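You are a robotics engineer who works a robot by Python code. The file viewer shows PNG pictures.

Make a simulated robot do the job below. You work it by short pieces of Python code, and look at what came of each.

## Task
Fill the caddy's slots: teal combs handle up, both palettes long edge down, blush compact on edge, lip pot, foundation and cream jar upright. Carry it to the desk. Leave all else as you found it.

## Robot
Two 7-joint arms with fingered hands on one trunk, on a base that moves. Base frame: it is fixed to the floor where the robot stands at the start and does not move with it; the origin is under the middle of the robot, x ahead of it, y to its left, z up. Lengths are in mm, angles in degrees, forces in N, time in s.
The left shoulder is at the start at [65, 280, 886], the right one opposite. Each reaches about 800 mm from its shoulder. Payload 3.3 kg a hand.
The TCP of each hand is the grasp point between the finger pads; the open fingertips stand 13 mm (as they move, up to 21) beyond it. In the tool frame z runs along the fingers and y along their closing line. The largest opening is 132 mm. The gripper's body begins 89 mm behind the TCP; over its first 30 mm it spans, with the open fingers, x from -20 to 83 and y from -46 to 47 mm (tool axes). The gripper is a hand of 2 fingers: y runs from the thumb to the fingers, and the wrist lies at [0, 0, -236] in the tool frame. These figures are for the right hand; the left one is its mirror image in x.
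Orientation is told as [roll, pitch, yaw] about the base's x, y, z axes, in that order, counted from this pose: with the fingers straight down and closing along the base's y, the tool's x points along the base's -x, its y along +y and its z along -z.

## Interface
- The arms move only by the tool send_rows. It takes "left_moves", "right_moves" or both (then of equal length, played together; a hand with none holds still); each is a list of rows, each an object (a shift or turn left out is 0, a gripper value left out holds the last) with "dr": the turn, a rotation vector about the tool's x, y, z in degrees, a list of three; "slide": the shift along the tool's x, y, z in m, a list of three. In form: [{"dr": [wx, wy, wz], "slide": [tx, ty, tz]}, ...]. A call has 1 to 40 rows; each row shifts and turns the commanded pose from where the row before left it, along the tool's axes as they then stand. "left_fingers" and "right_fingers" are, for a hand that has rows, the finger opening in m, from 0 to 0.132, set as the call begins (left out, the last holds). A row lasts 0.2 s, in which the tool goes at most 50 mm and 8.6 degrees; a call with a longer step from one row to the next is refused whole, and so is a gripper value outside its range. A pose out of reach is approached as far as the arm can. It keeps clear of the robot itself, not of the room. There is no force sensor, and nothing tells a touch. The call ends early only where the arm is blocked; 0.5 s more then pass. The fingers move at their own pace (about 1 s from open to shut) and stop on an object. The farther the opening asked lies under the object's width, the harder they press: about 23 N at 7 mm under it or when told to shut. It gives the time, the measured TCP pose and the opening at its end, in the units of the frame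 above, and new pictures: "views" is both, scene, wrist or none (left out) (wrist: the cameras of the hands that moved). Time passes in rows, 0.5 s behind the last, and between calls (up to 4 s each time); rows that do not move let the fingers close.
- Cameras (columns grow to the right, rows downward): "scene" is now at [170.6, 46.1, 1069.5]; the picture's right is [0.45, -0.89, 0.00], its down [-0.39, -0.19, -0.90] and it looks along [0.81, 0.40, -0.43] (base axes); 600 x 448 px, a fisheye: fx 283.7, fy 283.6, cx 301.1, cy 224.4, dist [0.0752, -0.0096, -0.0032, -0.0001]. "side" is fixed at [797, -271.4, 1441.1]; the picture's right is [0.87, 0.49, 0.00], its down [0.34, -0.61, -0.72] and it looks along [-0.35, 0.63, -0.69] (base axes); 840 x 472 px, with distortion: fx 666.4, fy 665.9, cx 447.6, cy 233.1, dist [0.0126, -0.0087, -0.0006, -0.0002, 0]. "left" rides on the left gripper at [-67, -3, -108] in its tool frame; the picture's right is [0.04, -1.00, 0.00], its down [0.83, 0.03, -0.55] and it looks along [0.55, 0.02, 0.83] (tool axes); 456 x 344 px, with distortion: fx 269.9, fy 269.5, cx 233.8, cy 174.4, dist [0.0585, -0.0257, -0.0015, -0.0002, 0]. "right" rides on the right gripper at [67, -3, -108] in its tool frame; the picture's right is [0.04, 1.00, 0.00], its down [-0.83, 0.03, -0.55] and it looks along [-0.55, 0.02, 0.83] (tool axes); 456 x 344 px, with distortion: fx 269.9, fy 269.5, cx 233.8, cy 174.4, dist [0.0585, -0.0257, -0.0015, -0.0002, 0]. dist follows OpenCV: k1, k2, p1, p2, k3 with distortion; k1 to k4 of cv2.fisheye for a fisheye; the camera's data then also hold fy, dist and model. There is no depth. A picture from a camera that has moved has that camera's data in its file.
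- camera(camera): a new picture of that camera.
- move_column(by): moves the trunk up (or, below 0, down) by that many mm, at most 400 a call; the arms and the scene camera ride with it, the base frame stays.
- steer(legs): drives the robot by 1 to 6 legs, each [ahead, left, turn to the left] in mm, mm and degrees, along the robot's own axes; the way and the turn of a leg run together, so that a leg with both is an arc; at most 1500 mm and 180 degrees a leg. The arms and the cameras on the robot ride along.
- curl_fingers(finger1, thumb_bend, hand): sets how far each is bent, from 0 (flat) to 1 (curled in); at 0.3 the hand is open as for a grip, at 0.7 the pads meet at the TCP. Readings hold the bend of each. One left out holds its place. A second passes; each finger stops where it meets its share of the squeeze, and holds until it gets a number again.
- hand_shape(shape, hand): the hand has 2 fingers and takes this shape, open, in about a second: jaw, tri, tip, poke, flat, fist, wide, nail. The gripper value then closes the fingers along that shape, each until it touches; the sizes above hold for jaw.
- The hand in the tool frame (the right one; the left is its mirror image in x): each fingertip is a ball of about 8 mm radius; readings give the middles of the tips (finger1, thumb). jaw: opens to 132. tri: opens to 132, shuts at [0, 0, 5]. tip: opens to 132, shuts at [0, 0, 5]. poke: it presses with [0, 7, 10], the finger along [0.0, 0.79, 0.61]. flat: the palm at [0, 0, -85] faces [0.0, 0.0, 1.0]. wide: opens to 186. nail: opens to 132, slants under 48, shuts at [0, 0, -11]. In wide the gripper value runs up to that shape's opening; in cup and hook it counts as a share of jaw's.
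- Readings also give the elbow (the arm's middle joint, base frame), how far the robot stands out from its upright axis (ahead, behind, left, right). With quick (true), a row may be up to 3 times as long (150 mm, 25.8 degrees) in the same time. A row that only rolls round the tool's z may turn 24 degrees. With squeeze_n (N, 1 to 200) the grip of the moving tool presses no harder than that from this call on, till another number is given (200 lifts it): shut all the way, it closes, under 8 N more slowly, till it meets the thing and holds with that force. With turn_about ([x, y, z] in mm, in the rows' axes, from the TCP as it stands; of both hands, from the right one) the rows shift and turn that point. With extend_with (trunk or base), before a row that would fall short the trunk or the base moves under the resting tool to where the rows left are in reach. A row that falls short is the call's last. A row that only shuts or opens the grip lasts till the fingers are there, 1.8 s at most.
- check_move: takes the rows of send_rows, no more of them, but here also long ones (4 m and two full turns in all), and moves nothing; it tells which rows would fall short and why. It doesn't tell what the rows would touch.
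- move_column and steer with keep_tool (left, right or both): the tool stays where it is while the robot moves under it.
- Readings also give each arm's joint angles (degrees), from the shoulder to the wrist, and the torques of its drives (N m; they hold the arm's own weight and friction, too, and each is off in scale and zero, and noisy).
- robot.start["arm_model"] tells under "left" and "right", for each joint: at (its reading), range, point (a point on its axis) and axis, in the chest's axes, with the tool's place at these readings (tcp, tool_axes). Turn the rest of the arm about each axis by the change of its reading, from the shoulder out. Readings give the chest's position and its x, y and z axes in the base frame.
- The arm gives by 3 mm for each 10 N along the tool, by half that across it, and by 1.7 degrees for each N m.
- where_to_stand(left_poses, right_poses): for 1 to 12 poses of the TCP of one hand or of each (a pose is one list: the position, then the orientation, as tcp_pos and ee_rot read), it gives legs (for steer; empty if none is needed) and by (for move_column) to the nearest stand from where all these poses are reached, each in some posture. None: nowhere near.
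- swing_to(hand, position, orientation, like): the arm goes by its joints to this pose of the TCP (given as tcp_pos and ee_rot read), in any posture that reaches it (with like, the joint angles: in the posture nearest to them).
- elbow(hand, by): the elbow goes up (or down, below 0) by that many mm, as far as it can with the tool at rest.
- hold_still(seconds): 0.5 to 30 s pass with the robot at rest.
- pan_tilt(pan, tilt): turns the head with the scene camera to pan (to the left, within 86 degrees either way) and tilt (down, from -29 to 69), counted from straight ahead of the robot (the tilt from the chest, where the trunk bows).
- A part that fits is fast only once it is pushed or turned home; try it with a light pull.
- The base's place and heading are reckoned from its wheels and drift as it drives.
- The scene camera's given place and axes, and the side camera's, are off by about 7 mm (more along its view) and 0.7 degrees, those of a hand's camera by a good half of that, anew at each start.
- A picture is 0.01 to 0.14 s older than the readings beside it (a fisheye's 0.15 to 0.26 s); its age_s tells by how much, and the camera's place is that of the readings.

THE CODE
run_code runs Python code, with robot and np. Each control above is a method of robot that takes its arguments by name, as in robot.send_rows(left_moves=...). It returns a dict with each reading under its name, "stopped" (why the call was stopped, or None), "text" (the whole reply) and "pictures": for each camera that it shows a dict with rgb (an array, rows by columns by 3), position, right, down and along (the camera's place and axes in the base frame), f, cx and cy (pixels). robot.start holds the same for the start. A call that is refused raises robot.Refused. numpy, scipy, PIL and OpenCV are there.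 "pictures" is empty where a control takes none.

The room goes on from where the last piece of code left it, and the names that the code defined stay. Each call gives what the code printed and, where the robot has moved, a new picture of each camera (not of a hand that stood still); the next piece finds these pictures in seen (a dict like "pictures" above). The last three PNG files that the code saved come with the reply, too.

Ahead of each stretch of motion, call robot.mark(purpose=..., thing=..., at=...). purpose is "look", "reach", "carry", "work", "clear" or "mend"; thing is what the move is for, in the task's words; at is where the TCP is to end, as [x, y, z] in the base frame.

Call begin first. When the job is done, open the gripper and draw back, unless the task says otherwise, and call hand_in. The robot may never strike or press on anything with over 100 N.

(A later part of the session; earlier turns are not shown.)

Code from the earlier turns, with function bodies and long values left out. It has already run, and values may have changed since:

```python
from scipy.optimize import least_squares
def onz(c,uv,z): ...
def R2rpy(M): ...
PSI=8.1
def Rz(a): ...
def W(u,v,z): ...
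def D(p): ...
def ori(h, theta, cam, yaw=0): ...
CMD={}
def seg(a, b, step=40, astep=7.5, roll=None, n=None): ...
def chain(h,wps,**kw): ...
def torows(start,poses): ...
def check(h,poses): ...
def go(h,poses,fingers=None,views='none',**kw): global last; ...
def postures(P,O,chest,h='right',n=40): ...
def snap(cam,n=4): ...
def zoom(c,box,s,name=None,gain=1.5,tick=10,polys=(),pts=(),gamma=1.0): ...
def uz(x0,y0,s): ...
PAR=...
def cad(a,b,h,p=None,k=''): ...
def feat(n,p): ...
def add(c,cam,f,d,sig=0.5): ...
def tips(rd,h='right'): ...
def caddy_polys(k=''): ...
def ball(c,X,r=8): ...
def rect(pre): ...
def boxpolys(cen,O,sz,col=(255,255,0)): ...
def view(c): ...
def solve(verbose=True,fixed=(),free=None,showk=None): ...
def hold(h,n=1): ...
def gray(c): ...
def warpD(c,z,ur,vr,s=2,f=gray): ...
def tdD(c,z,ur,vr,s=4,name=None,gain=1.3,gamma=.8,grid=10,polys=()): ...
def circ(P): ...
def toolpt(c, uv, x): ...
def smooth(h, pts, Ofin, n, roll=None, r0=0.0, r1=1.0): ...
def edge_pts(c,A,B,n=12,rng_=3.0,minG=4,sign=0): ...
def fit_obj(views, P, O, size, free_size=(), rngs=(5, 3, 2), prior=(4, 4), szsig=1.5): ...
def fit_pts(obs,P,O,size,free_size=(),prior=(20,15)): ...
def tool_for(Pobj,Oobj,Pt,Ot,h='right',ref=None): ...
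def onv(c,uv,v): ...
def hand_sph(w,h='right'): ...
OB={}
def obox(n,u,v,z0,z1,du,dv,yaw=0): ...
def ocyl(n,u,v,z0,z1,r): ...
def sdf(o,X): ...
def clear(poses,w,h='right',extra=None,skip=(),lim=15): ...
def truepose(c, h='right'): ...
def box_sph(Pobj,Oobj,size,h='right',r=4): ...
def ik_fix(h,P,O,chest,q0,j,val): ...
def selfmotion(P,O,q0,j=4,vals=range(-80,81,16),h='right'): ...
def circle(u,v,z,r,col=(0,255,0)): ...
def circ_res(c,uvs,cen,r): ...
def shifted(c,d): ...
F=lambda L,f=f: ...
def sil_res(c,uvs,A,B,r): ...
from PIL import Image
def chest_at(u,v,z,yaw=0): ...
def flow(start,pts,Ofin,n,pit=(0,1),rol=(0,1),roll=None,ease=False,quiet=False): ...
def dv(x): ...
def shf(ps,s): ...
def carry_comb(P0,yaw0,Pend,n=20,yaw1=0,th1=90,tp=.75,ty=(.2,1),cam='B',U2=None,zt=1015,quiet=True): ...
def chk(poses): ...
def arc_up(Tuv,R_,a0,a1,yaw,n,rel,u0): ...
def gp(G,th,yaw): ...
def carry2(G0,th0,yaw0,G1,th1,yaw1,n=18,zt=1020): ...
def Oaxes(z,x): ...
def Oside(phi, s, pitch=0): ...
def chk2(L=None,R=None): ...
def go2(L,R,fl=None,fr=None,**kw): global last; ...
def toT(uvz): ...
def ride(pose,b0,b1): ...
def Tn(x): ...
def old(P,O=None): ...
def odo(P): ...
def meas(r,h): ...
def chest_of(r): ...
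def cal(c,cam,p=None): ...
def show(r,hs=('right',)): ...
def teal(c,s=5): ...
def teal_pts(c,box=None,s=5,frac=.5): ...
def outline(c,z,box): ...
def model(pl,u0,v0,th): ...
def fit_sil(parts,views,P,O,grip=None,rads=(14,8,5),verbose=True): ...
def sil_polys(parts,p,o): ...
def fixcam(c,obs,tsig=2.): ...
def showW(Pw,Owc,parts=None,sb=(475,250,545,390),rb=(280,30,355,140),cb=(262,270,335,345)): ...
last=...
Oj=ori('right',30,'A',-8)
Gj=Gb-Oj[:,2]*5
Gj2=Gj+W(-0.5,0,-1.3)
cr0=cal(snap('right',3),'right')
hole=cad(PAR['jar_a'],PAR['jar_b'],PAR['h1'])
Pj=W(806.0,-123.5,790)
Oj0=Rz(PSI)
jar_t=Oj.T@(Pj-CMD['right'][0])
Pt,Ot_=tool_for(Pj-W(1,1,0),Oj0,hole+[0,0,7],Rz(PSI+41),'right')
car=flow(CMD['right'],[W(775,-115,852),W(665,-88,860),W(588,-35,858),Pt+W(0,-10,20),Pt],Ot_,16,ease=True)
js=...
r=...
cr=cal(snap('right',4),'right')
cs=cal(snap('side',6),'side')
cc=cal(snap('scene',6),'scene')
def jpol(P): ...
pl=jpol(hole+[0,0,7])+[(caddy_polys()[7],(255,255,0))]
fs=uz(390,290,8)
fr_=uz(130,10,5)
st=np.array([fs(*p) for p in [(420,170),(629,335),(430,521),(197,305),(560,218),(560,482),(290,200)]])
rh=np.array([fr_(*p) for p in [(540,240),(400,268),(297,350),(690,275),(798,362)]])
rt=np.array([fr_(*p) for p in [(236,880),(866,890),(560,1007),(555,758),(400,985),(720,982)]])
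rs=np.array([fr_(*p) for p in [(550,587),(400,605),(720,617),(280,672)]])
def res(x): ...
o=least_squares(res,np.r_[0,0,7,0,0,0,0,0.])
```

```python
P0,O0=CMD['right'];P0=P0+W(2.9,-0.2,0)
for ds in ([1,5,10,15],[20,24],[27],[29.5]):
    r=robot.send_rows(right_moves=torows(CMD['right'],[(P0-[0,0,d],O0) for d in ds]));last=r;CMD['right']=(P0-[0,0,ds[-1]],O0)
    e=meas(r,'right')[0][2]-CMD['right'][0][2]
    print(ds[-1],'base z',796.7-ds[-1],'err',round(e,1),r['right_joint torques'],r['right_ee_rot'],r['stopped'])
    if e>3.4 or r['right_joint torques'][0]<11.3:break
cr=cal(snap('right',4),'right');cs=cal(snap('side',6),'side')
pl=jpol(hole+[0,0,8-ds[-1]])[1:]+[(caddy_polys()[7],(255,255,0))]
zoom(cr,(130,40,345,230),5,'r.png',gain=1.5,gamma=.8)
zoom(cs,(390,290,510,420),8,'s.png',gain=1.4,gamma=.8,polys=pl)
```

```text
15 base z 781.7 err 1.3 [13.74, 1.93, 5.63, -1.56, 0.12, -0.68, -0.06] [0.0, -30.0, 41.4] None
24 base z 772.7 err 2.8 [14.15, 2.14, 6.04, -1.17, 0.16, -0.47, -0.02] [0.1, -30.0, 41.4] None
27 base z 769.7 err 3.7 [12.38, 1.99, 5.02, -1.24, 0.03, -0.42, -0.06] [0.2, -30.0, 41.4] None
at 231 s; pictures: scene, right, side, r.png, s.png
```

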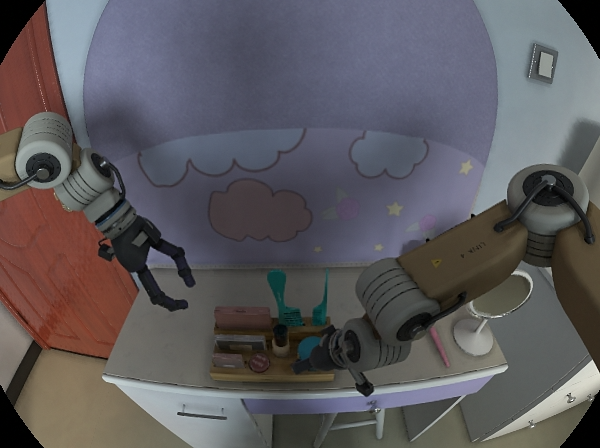

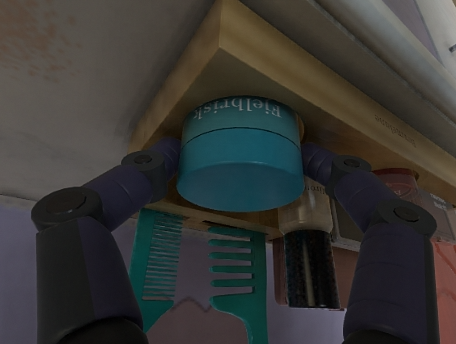

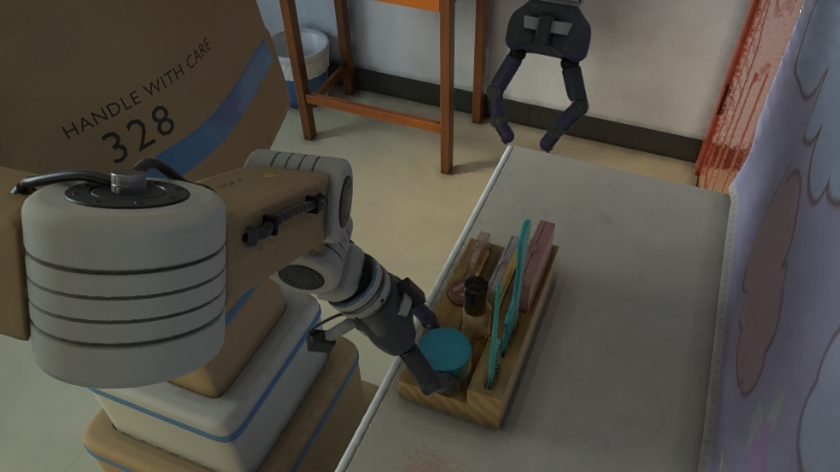

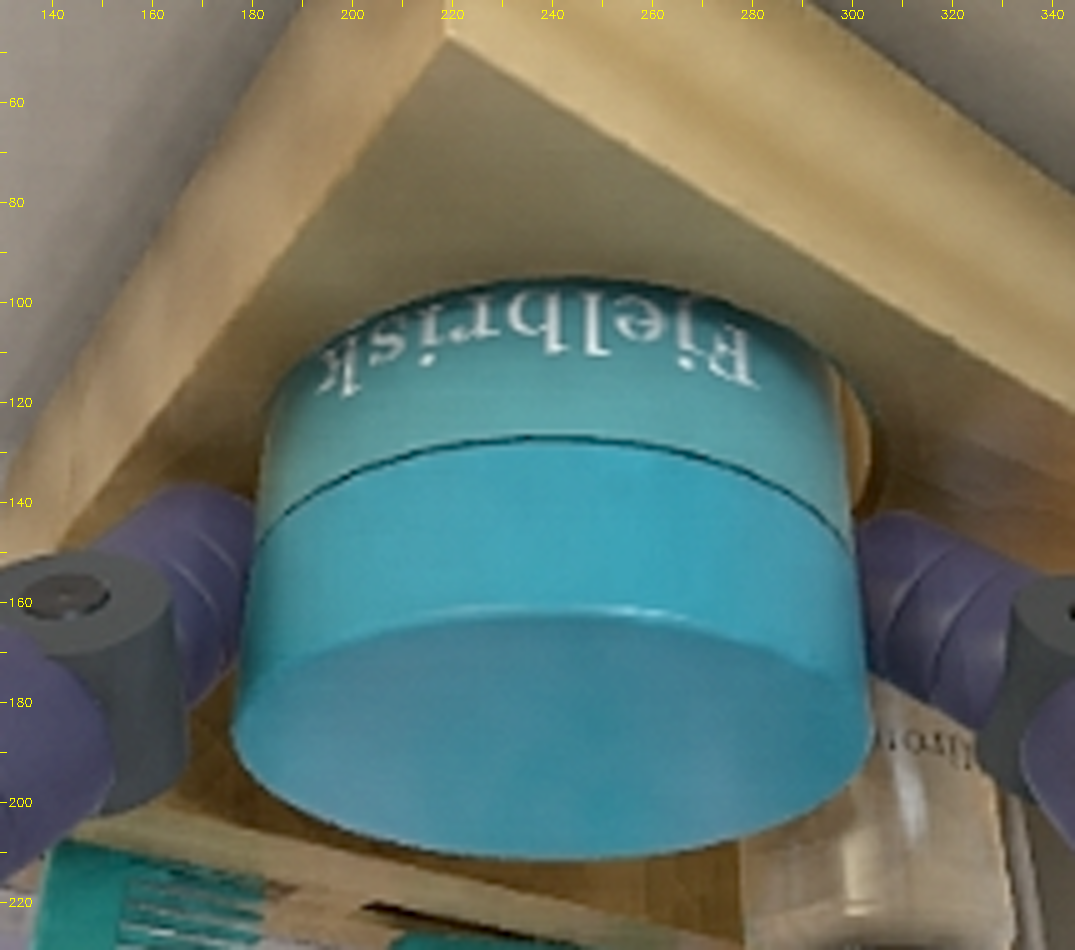

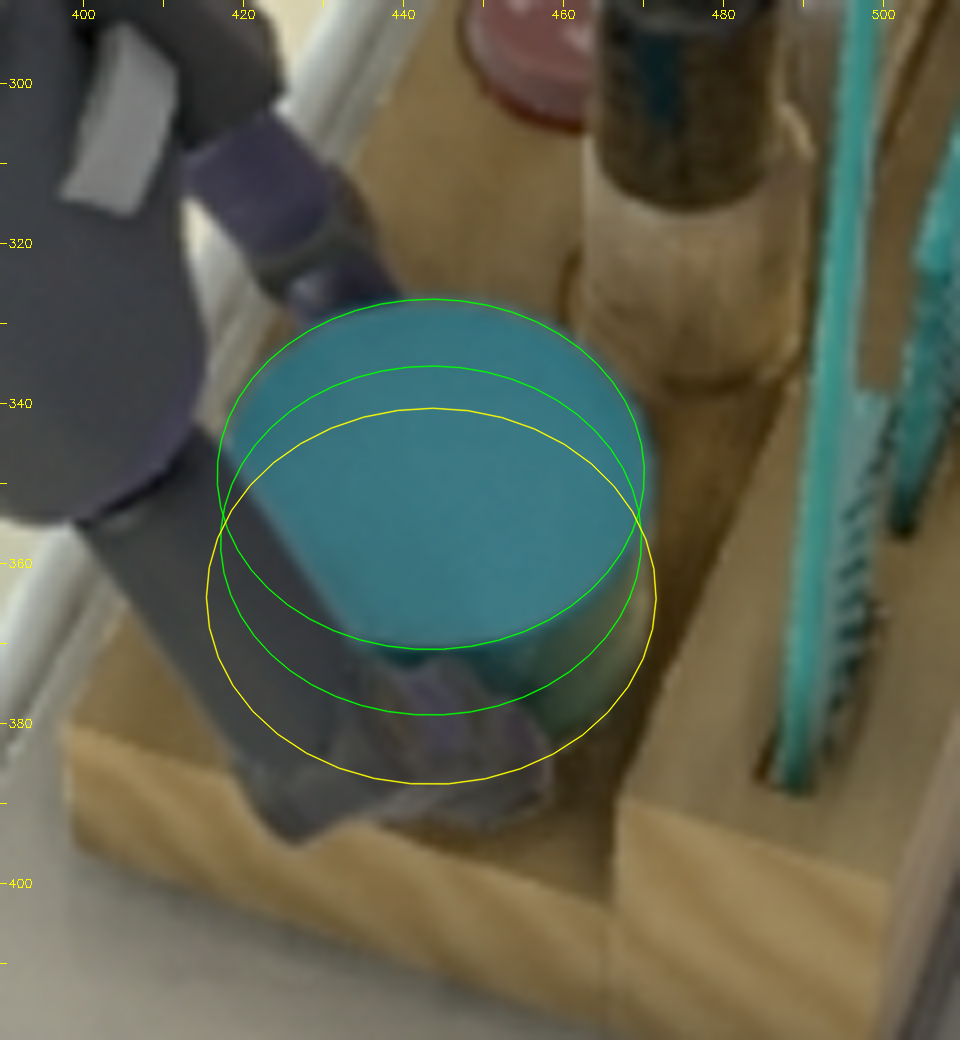

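```python
robot.mark(purpose='clear',thing='cream jar',at=odo(P0+W(-20,-15,25)))
r=go('right',[(P0-[0,0,25.5],O0)],fingers=70)
r=go('right',hold('right',1))
Pq=CMD['right'][0]
r=go('right',[(Pq+[0,0,6]-O0[:,2]*4,O0),(Pq+[0,0,12]-O0[:,2]*20,O0),(Pq+[0,0,14]-O0[:,2]*42,O0)])
cs=cal(snap('side',6),'side');cc_full=cal(snap('scene',6),'scene');cr=cal(snap('right',3),'right')
robot.mark(purpose='look',thing='desk',at=odo(CMD['right'][0]))
r=robot.pan_tilt(pan=86,tilt=22);last=r
cd=cal(snap('scene',6),'scene')
zoom(cs,(380,190,600,440),4,'s.png',gain=1.4,gamma=.8)
zoom(cd,(0,0,600,448),2.4,'d.png',gain=1.3,gamma=.8,tick=20)
```

```text
stopped: None t 231.5
right tcpD [583.   35.1 803.7] rot [0.2, -30.0, 41.4] w 60.2 tips [[0.6, 39.4, 4.9], [0.2, -37.4, 4.1]] q [100.4, 5.1, -117.9, 112.8, -51.0, -31.2, 68.2] tq [13.71, 1.11, 5.27, -1.5, 0.08, -0.49, -0.02] elbD [ 505.6 -218.4 1173.7]
base [177.2, 95.9, 7.9] chest [187.5, 102.0, 1145.2] [0.9894, 0.1383, -0.0451] travel [-427.0, 334.0]
errD [ 0.6 -1.3  2.5] ang 0.23
stopped: None t 231.9
right tcpD [584.2  35.6 802.5] rot [0.1, -30.0, 41.4] w 69.6 tips [[-0.1, 43.0, 5.3], [-0.5, -43.5, 4.1]] q [100.4, 5.1, -117.9, 112.8, -51.1, -31.2, 68.3] tq [13.06, 1.07, 5.42, -1.42, 0.19, -0.4, -0.04] elbD [ 507.2 -217.1 1173.7]
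base [177.2, 95.9, 7.9] chest [187.5, 102.0, 1145.3] [0.9894, 0.1383, -0.0451] travel [-427.0, 334.0]
errD [ 1.8 -0.8  1.3] ang 0.13
stopped: None t 232.9
right tcpD [565.4  24.2 854. ] rot [0.1, -30.1, 41.4] w 69.5 tips [[-0.1, 43.0, 5.3], [0.0, -42.7, 3.8]] q [108.0, 7.2, -112.8, 122.4, -58.1, -27.3, 77.7] tq [13.06, 1.96, 5.45, -1.83, 0.0, -0.38, -0.12] elbD [ 500.3 -226.2 1212. ]
base [177.2, 95.9, 7.9] chest [187.1, 101.9, 1145.3] [0.9894, 0.1383, -0.0448] travel [-427.0, 334.0]
errD [ 0.6 -0.8  2.4] ang 0.16
at 235 s; pictures: scene, right, side, s.png, d.png
```

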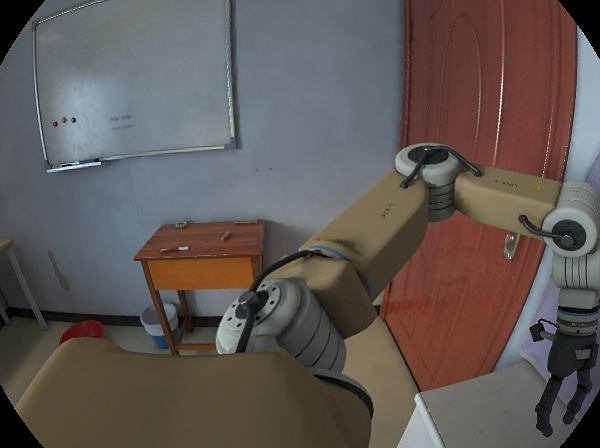

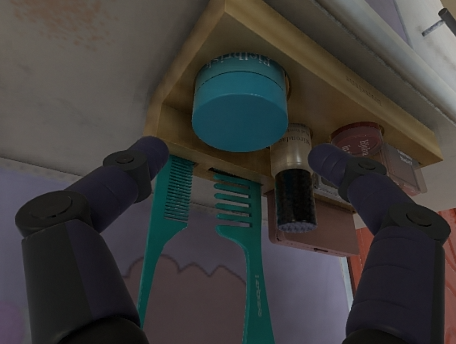

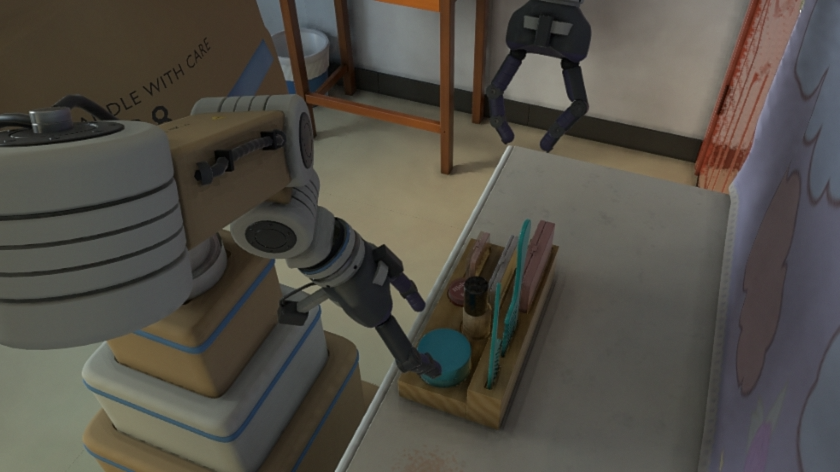

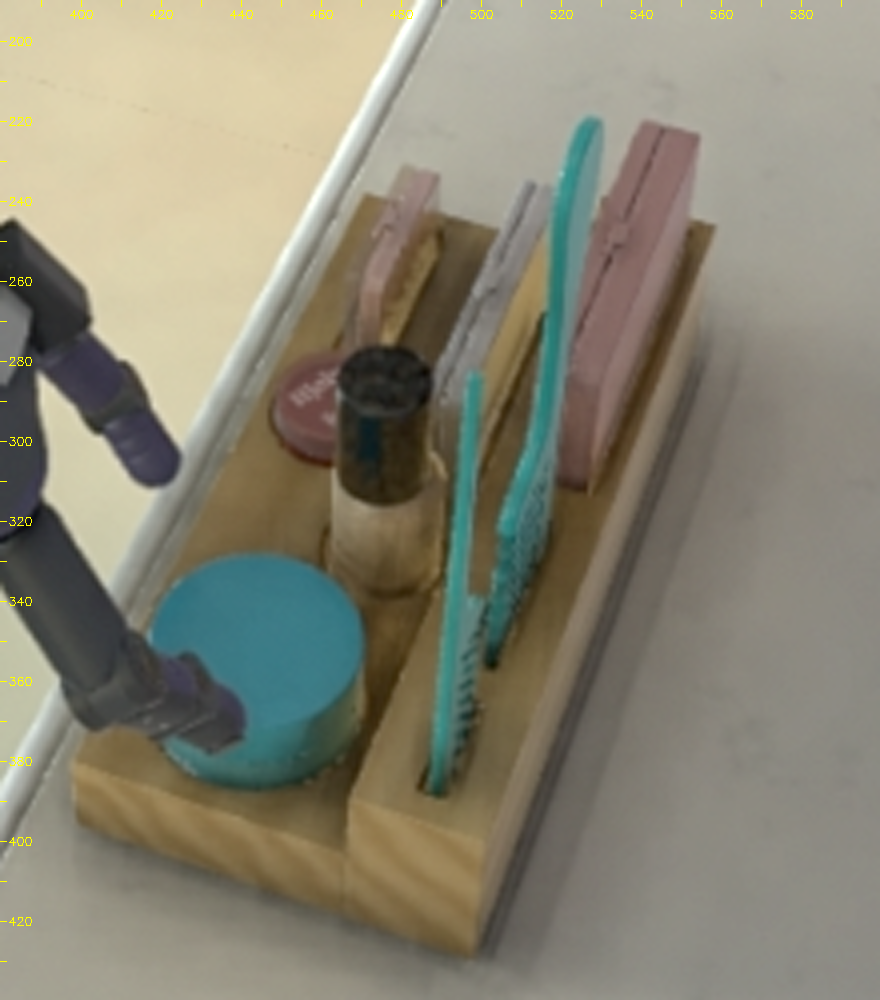

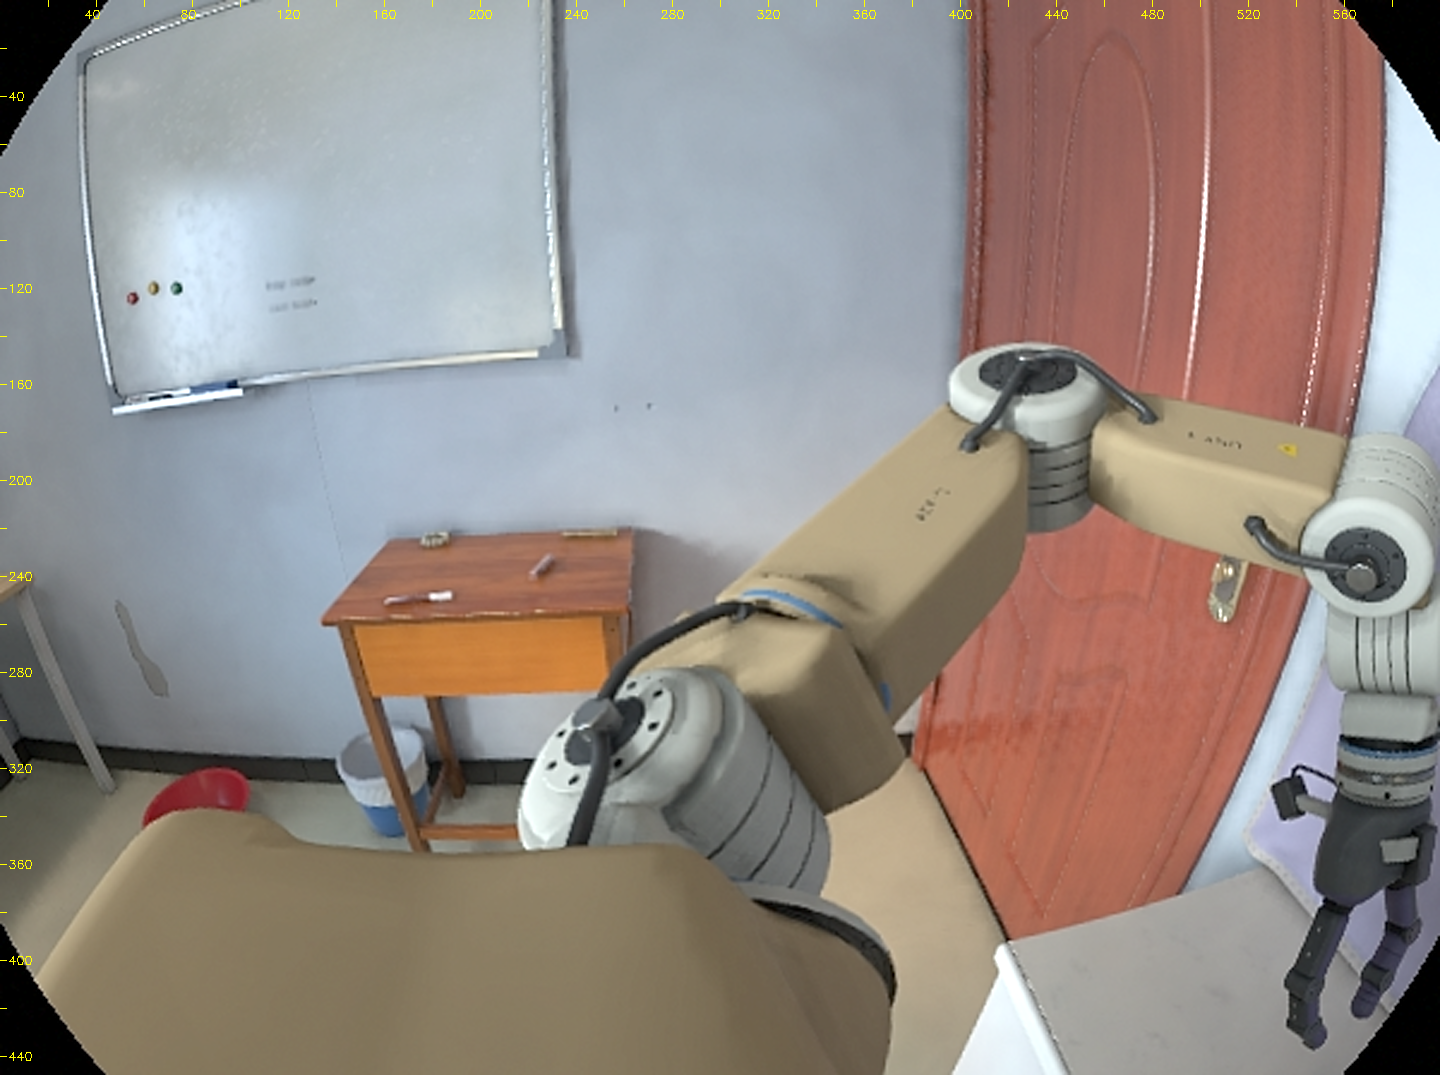

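```python
zoom(cd,(120,205,280,360),7,'d.png',gain=1.3,gamma=.8)
zoom(cd,(0,200,130,360),7,'d2.png',gain=1.5,gamma=.7)
print(D(cd['position']))
for nm,px in [('leg FR',(447,172)),('leg FL',(309,139)),('leg BR',(478,123)),('leg BL',(350,95))]: print(nm,D(onz(cs,px,0)).round())
f_=uz(0,0,2.4)
for z in (700,740,780):
    print(z,[D(onz(cd,f_(*p),z))[:2].round() for p in [(322,622),(628,610),(633,528),(390,538)]])
print('wall base',[D(onz(cd,f_(*p),0))[:2].round() for p in [(300,782),(500,785),(30,760),(920,762),(108,792),(460,797)]])
```

```text
[ 225.1  161.1 1338.5]
leg FR [ 107. 1275.    0.]
leg FL [-422. 1270.    0.]
leg BR [ 110. 1584.    0.]
leg BL [-418. 1581.    0.]
700 [array([-500., 1330.]), array([ 140., 1344.]), array([ 135., 1781.]), array([-513., 1782.])]
740 [array([-454., 1256.]), array([ 145., 1270.]), array([ 141., 1680.]), array([-467., 1680.])]
780 [array([-409., 1183.]), array([ 150., 1196.]), array([ 147., 1578.]), array([-420., 1579.])]
wall base [array([-922., 1608.]), array([-288., 1615.]), array([-2121.,  1583.]), array([ 926., 1604.]), array([-1620.,  1484.]), array([-396., 1565.])]
at 235 s; pictures: d.png, d2.png
```

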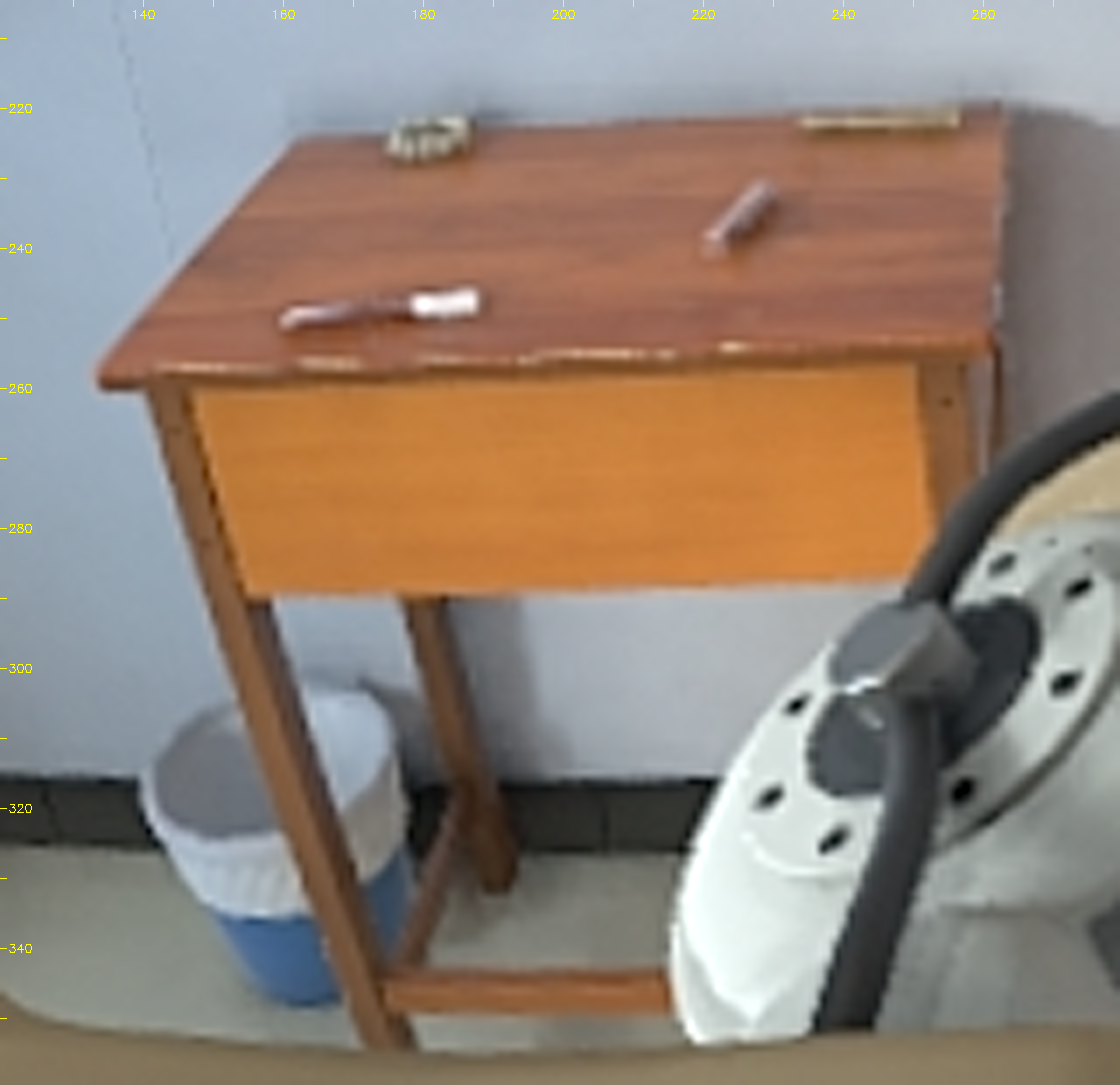

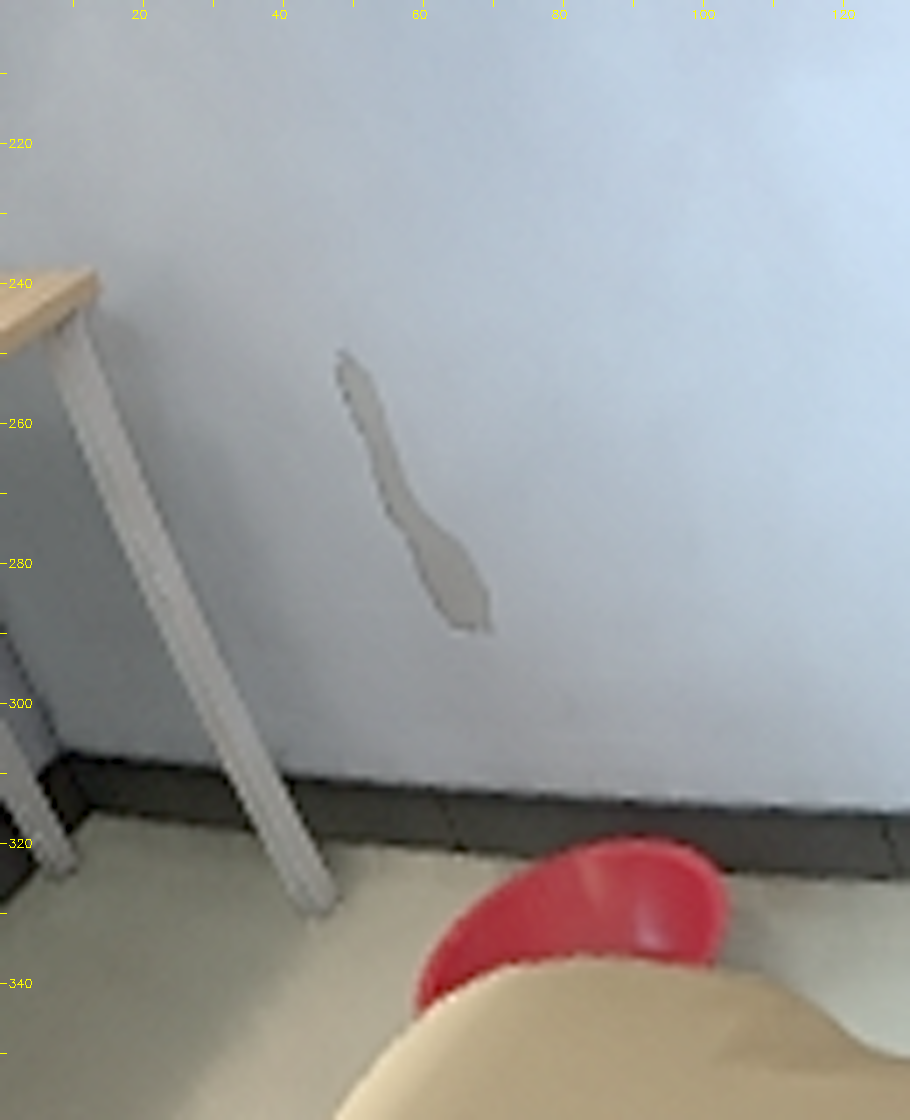

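```python
for nm,px in [('pen',(160,250)),('pen',(188,247.5)),('tube',(221,239.5)),('tube',(230,232)),('claw',(181,226)),('pencil',(234,222.5)),('pencil',(256,222))]: print(nm,D(onz(cd,px,762)).round())
ocyl('jar',582,37.7,770,818,30)
cy=PAR['cyaw'];OcR=ori('right',45,'A',90+cy);OcL=ori('left',45,'A',-90+cy)
BR=cad(PAR['DEP']/2,16,0);BR[2]=770.5;BL=cad(PAR['DEP']/2,PAR['LEN']-16,0);BL[2]=770.5;print(D(BR),D(BL))
GcR=BR-OcR[:,2]*5;GcL=BL-OcL[:,2]*5
preR=GcR+W(0,-38,16);preL=GcL+W(0,38,16)
Rp=flow(CMD['right'],[W(572,-25,856),W(598,-45,825),preR],OcR,12,ease=True)
Lp=flow(CMD['left'],[W(602,280,900),W(601,280,825),preL],OcL,12,ease=True)
clear(Rp[:3],100,lim=25);clear(Rp[3:],132,lim=25);clear(Lp,132,'left',lim=25)
lift=lambda G,O,a:[(G,O),(G+[0,0,60],O),(G+W(0,a,60),O),(G+W(100,a,60),O),(G+W(100,a,0),O)]
res=chk2(Lp+lift(GcL,OcL,-55),Rp+lift(GcR,OcR,-55));print(res)
if res=='OK':
    robot.mark(purpose='reach',thing='caddy',at=odo(GcR))
    r=robot.pan_tilt(pan=0,tilt=40);last=r
    r=go2(Lp,Rp,fl=132,fr=132)
    cl=cal(snap('left',4),'left');cr=cal(snap('right',4),'right');cs=cal(snap('side',6),'side')
    zoom(cr,(0,0,456,344),2.6,'r.png',gain=1.4,gamma=.8,polys=caddy_polys()[8:],pts=tips(last))
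    zoom(cl,(0,0,456,344),2.6,'l.png',gain=1.4,gamma=.8,polys=caddy_polys()[8:],pts=tips(last,'left'))
```

```text
pen [-330. 1297.  762.]
pen [-197. 1314.  762.]
tube [ -53. 1388.  762.]
tube [ -21. 1473.  762.]
claw [-313. 1581.  762.]
pencil [ -17. 1600.  762.]
pencil [ 105. 1595.  762.]
[602.3  14.1 770.5] [601.4 224.8 770.5]
max step 17.2 max turn 5.0
max step 19.2 max turn 1.7
clear {}
clear {'table': (23.5, 8, [0.0, 74.0, 5.0]), 'cad1': (18.0, 8, [0.0, 74.0, 5.0]), 'cad2': (18.3, 8, [0.0, -74.0, 5.0]), 'mirror': (23.7, 8, [0.0, 0.0, -236.0])}
clear {'table': (23.5, 11, [-0.0, 74.0, 5.0]), 'cad1': (17.9, 11, [-0.0, 74.0, 5.0]), 'cad2': (18.3, 11, [-0.0, -74.0, 5.0])}
OK
stopped: None t 239.8
left tcpD [602.6 265.9 792. ] rot [0.2, 45.1, 98.3] w 132.1 tips [[0.1, 73.4, 4.9], [0.4, -75.0, 4.6]] q [84.8, 50.5, -111.5, 89.1, -32.0, 29.7, -44.1] tq [11.84, 1.31, 5.06, 0.16, 0.83, 0.28, -0.09] elbD [ 421.7  552.4 1113.9]
right tcpD [602.5 -27.7 791.8] rot [-0.4, -45.1, 99.3] w 131.8 tips [[-0.8, 74.4, 4.9], [-0.1, -74.8, 4.8]] q [89.8, 34.5, -122.0, 91.9, -17.5, 20.6, -27.8] tq [13.83, 0.9, 5.78, -1.14, 0.94, 0.1, -0.08] elbD [ 467.5 -360.  1125.2]
base [177.2, 95.9, 7.9] chest [187.7, 101.0, 1152.2] [0.9895, 0.1383, -0.0431] travel [-427.0, 334.0]
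left errD [ 1.3 -0.4  2. ] ang 0.49
right errD [ 0.2 -0.3  1.8] ang 0.5
at 240 s; pictures: scene, right, left, side, r.png, l.png
```

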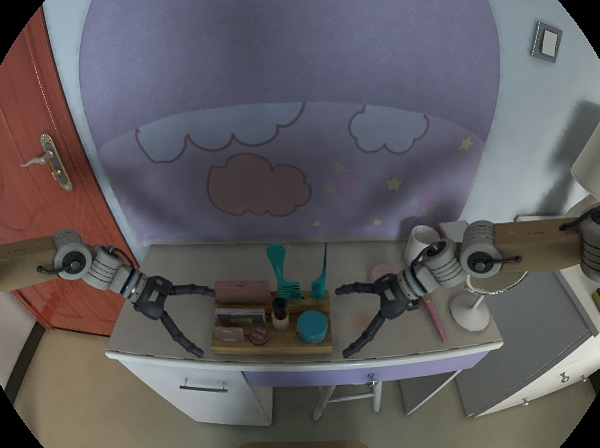

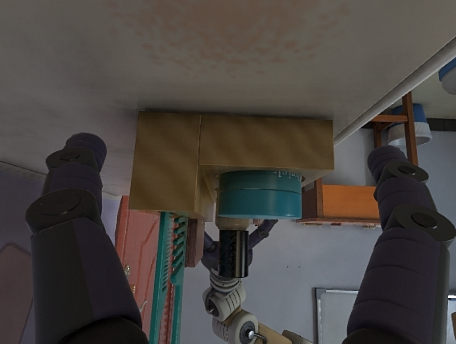

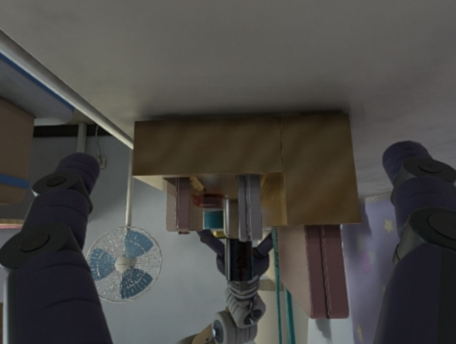

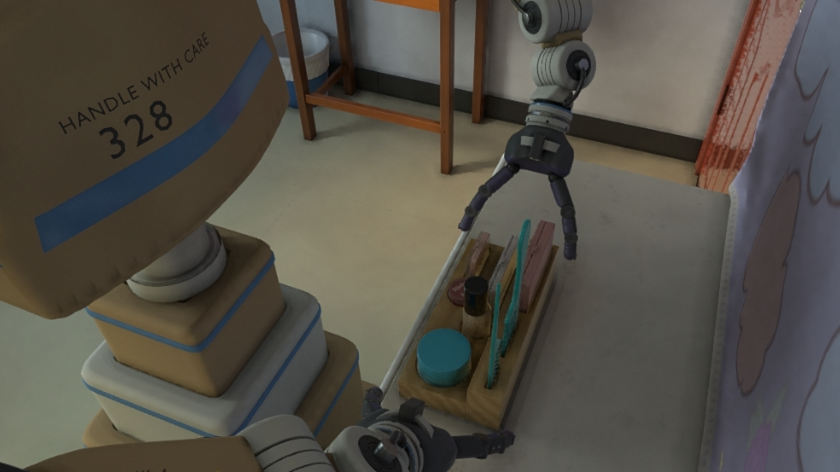

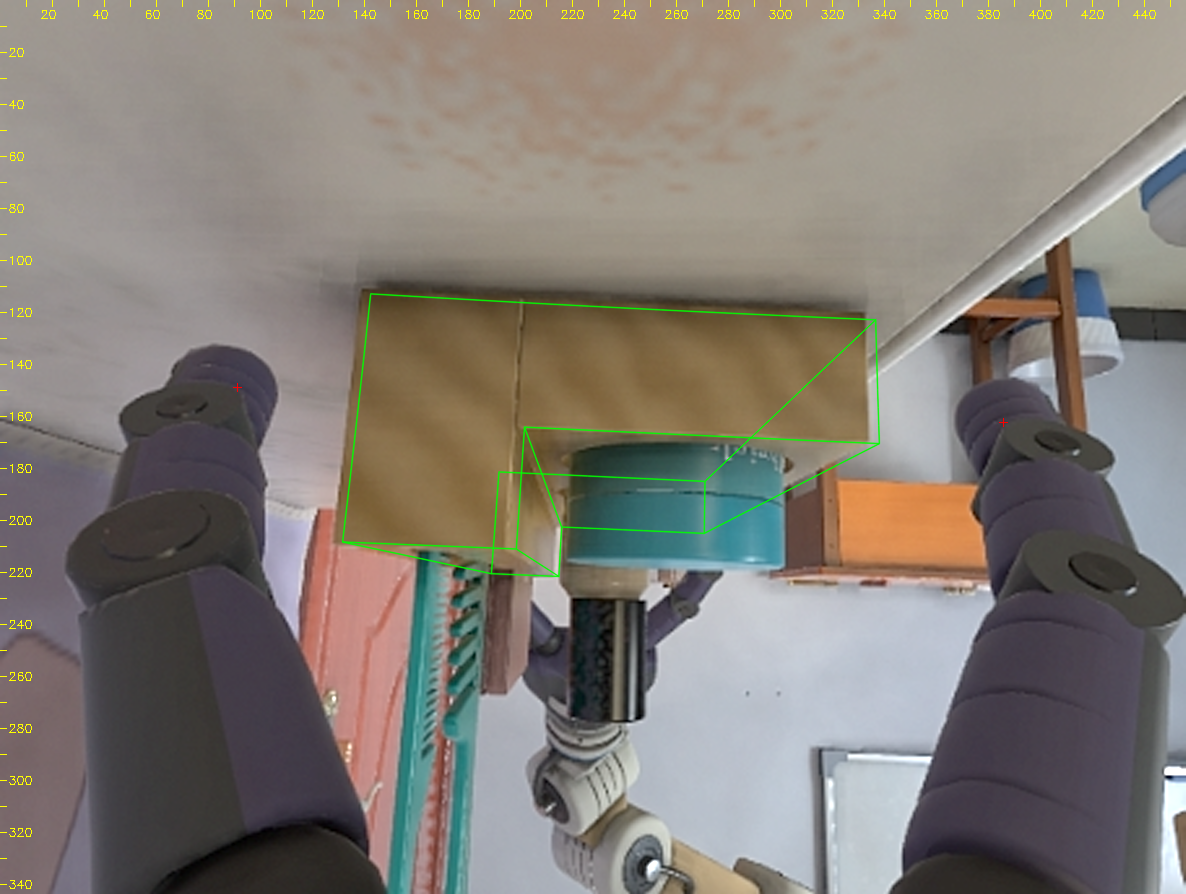

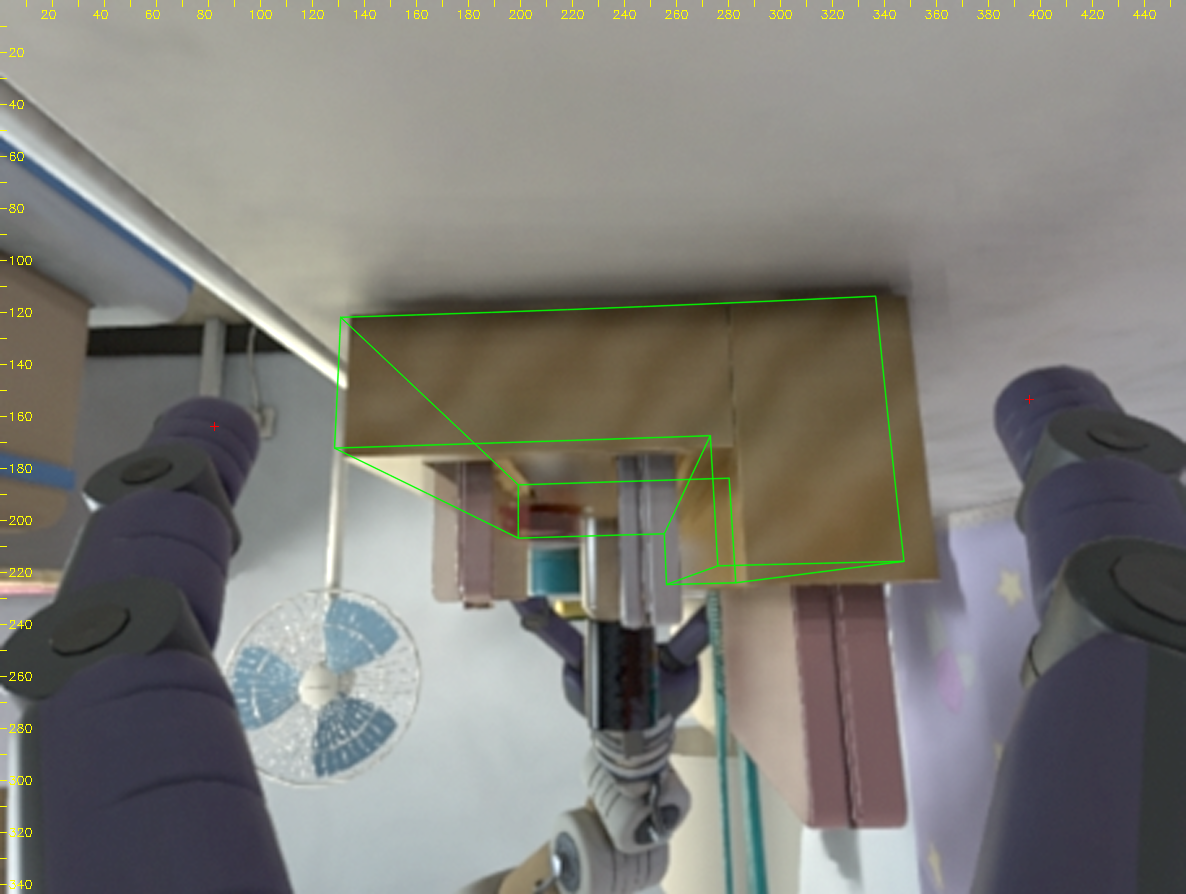

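```python
dR_=W(1.5,0,-1);dL_=W(2.4,0,-1)
fr=[.8,.55,.3,.1,0]
Rp=[(GcR+dR_+W(0,-38,16)*a,OcR) for a in fr];Lp=[(GcL+dL_+W(0,38,16)*a,OcL) for a in fr]
r=go2(Lp,Rp)
cl=cal(snap('left',4),'left');cr=cal(snap('right',4),'right');cs=cal(snap('side',6),'side');cc=cal(snap('scene',6),'scene')
Image.fromarray(np.hstack([zoom(c_,(0,70,456,300),2,None,gain=1.5,gamma=.8) for c_ in(cl,cr)])).save('r.png')
zoom(cs,(350,170,620,472),3.6,'s.png',gain=1.4,gamma=.8,polys=caddy_polys()[8:])
zoom(cc,(170,260,380,380),6,'c.png',gain=1.4,gamma=.8)
```

```text
stopped: None t 241.2
left tcpD [605.5 228.  774.9] rot [0.0, 45.0, 98.3] w 132.1 tips [[-0.1, 74.9, 5.1], [0.4, -75.0, 4.6]] q [81.3, 45.1, -109.8, 87.9, -29.9, 25.4, -41.6] tq [12.03, 0.63, 5.32, 0.32, 0.98, 0.38, -0.06] elbD [ 438.7  531.8 1097.8]
right tcpD [605.8  10.  774.3] rot [-0.1, -45.1, 98.9] w 131.8 tips [[-0.8, 74.4, 4.9], [-0.1, -74.8, 4.8]] q [86.0, 27.9, -120.1, 87.4, -16.9, 18.2, -26.1] tq [14.78, 1.51, 5.84, -0.74, 0.92, 0.06, -0.06] elbD [ 480.9 -330.  1105.4]
base [177.2, 95.9, 7.9] chest [187.8, 101.3, 1152.2] [0.9894, 0.1384, -0.0432] travel [-433.0, 328.0]
left errD [ 1.8 -0.4  1.9] ang 0.32
right errD [ 1.9 -0.6  1.3] ang 0.25
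at 241 s; pictures: scene, right, left, side, r.png, s.png, c.png
```

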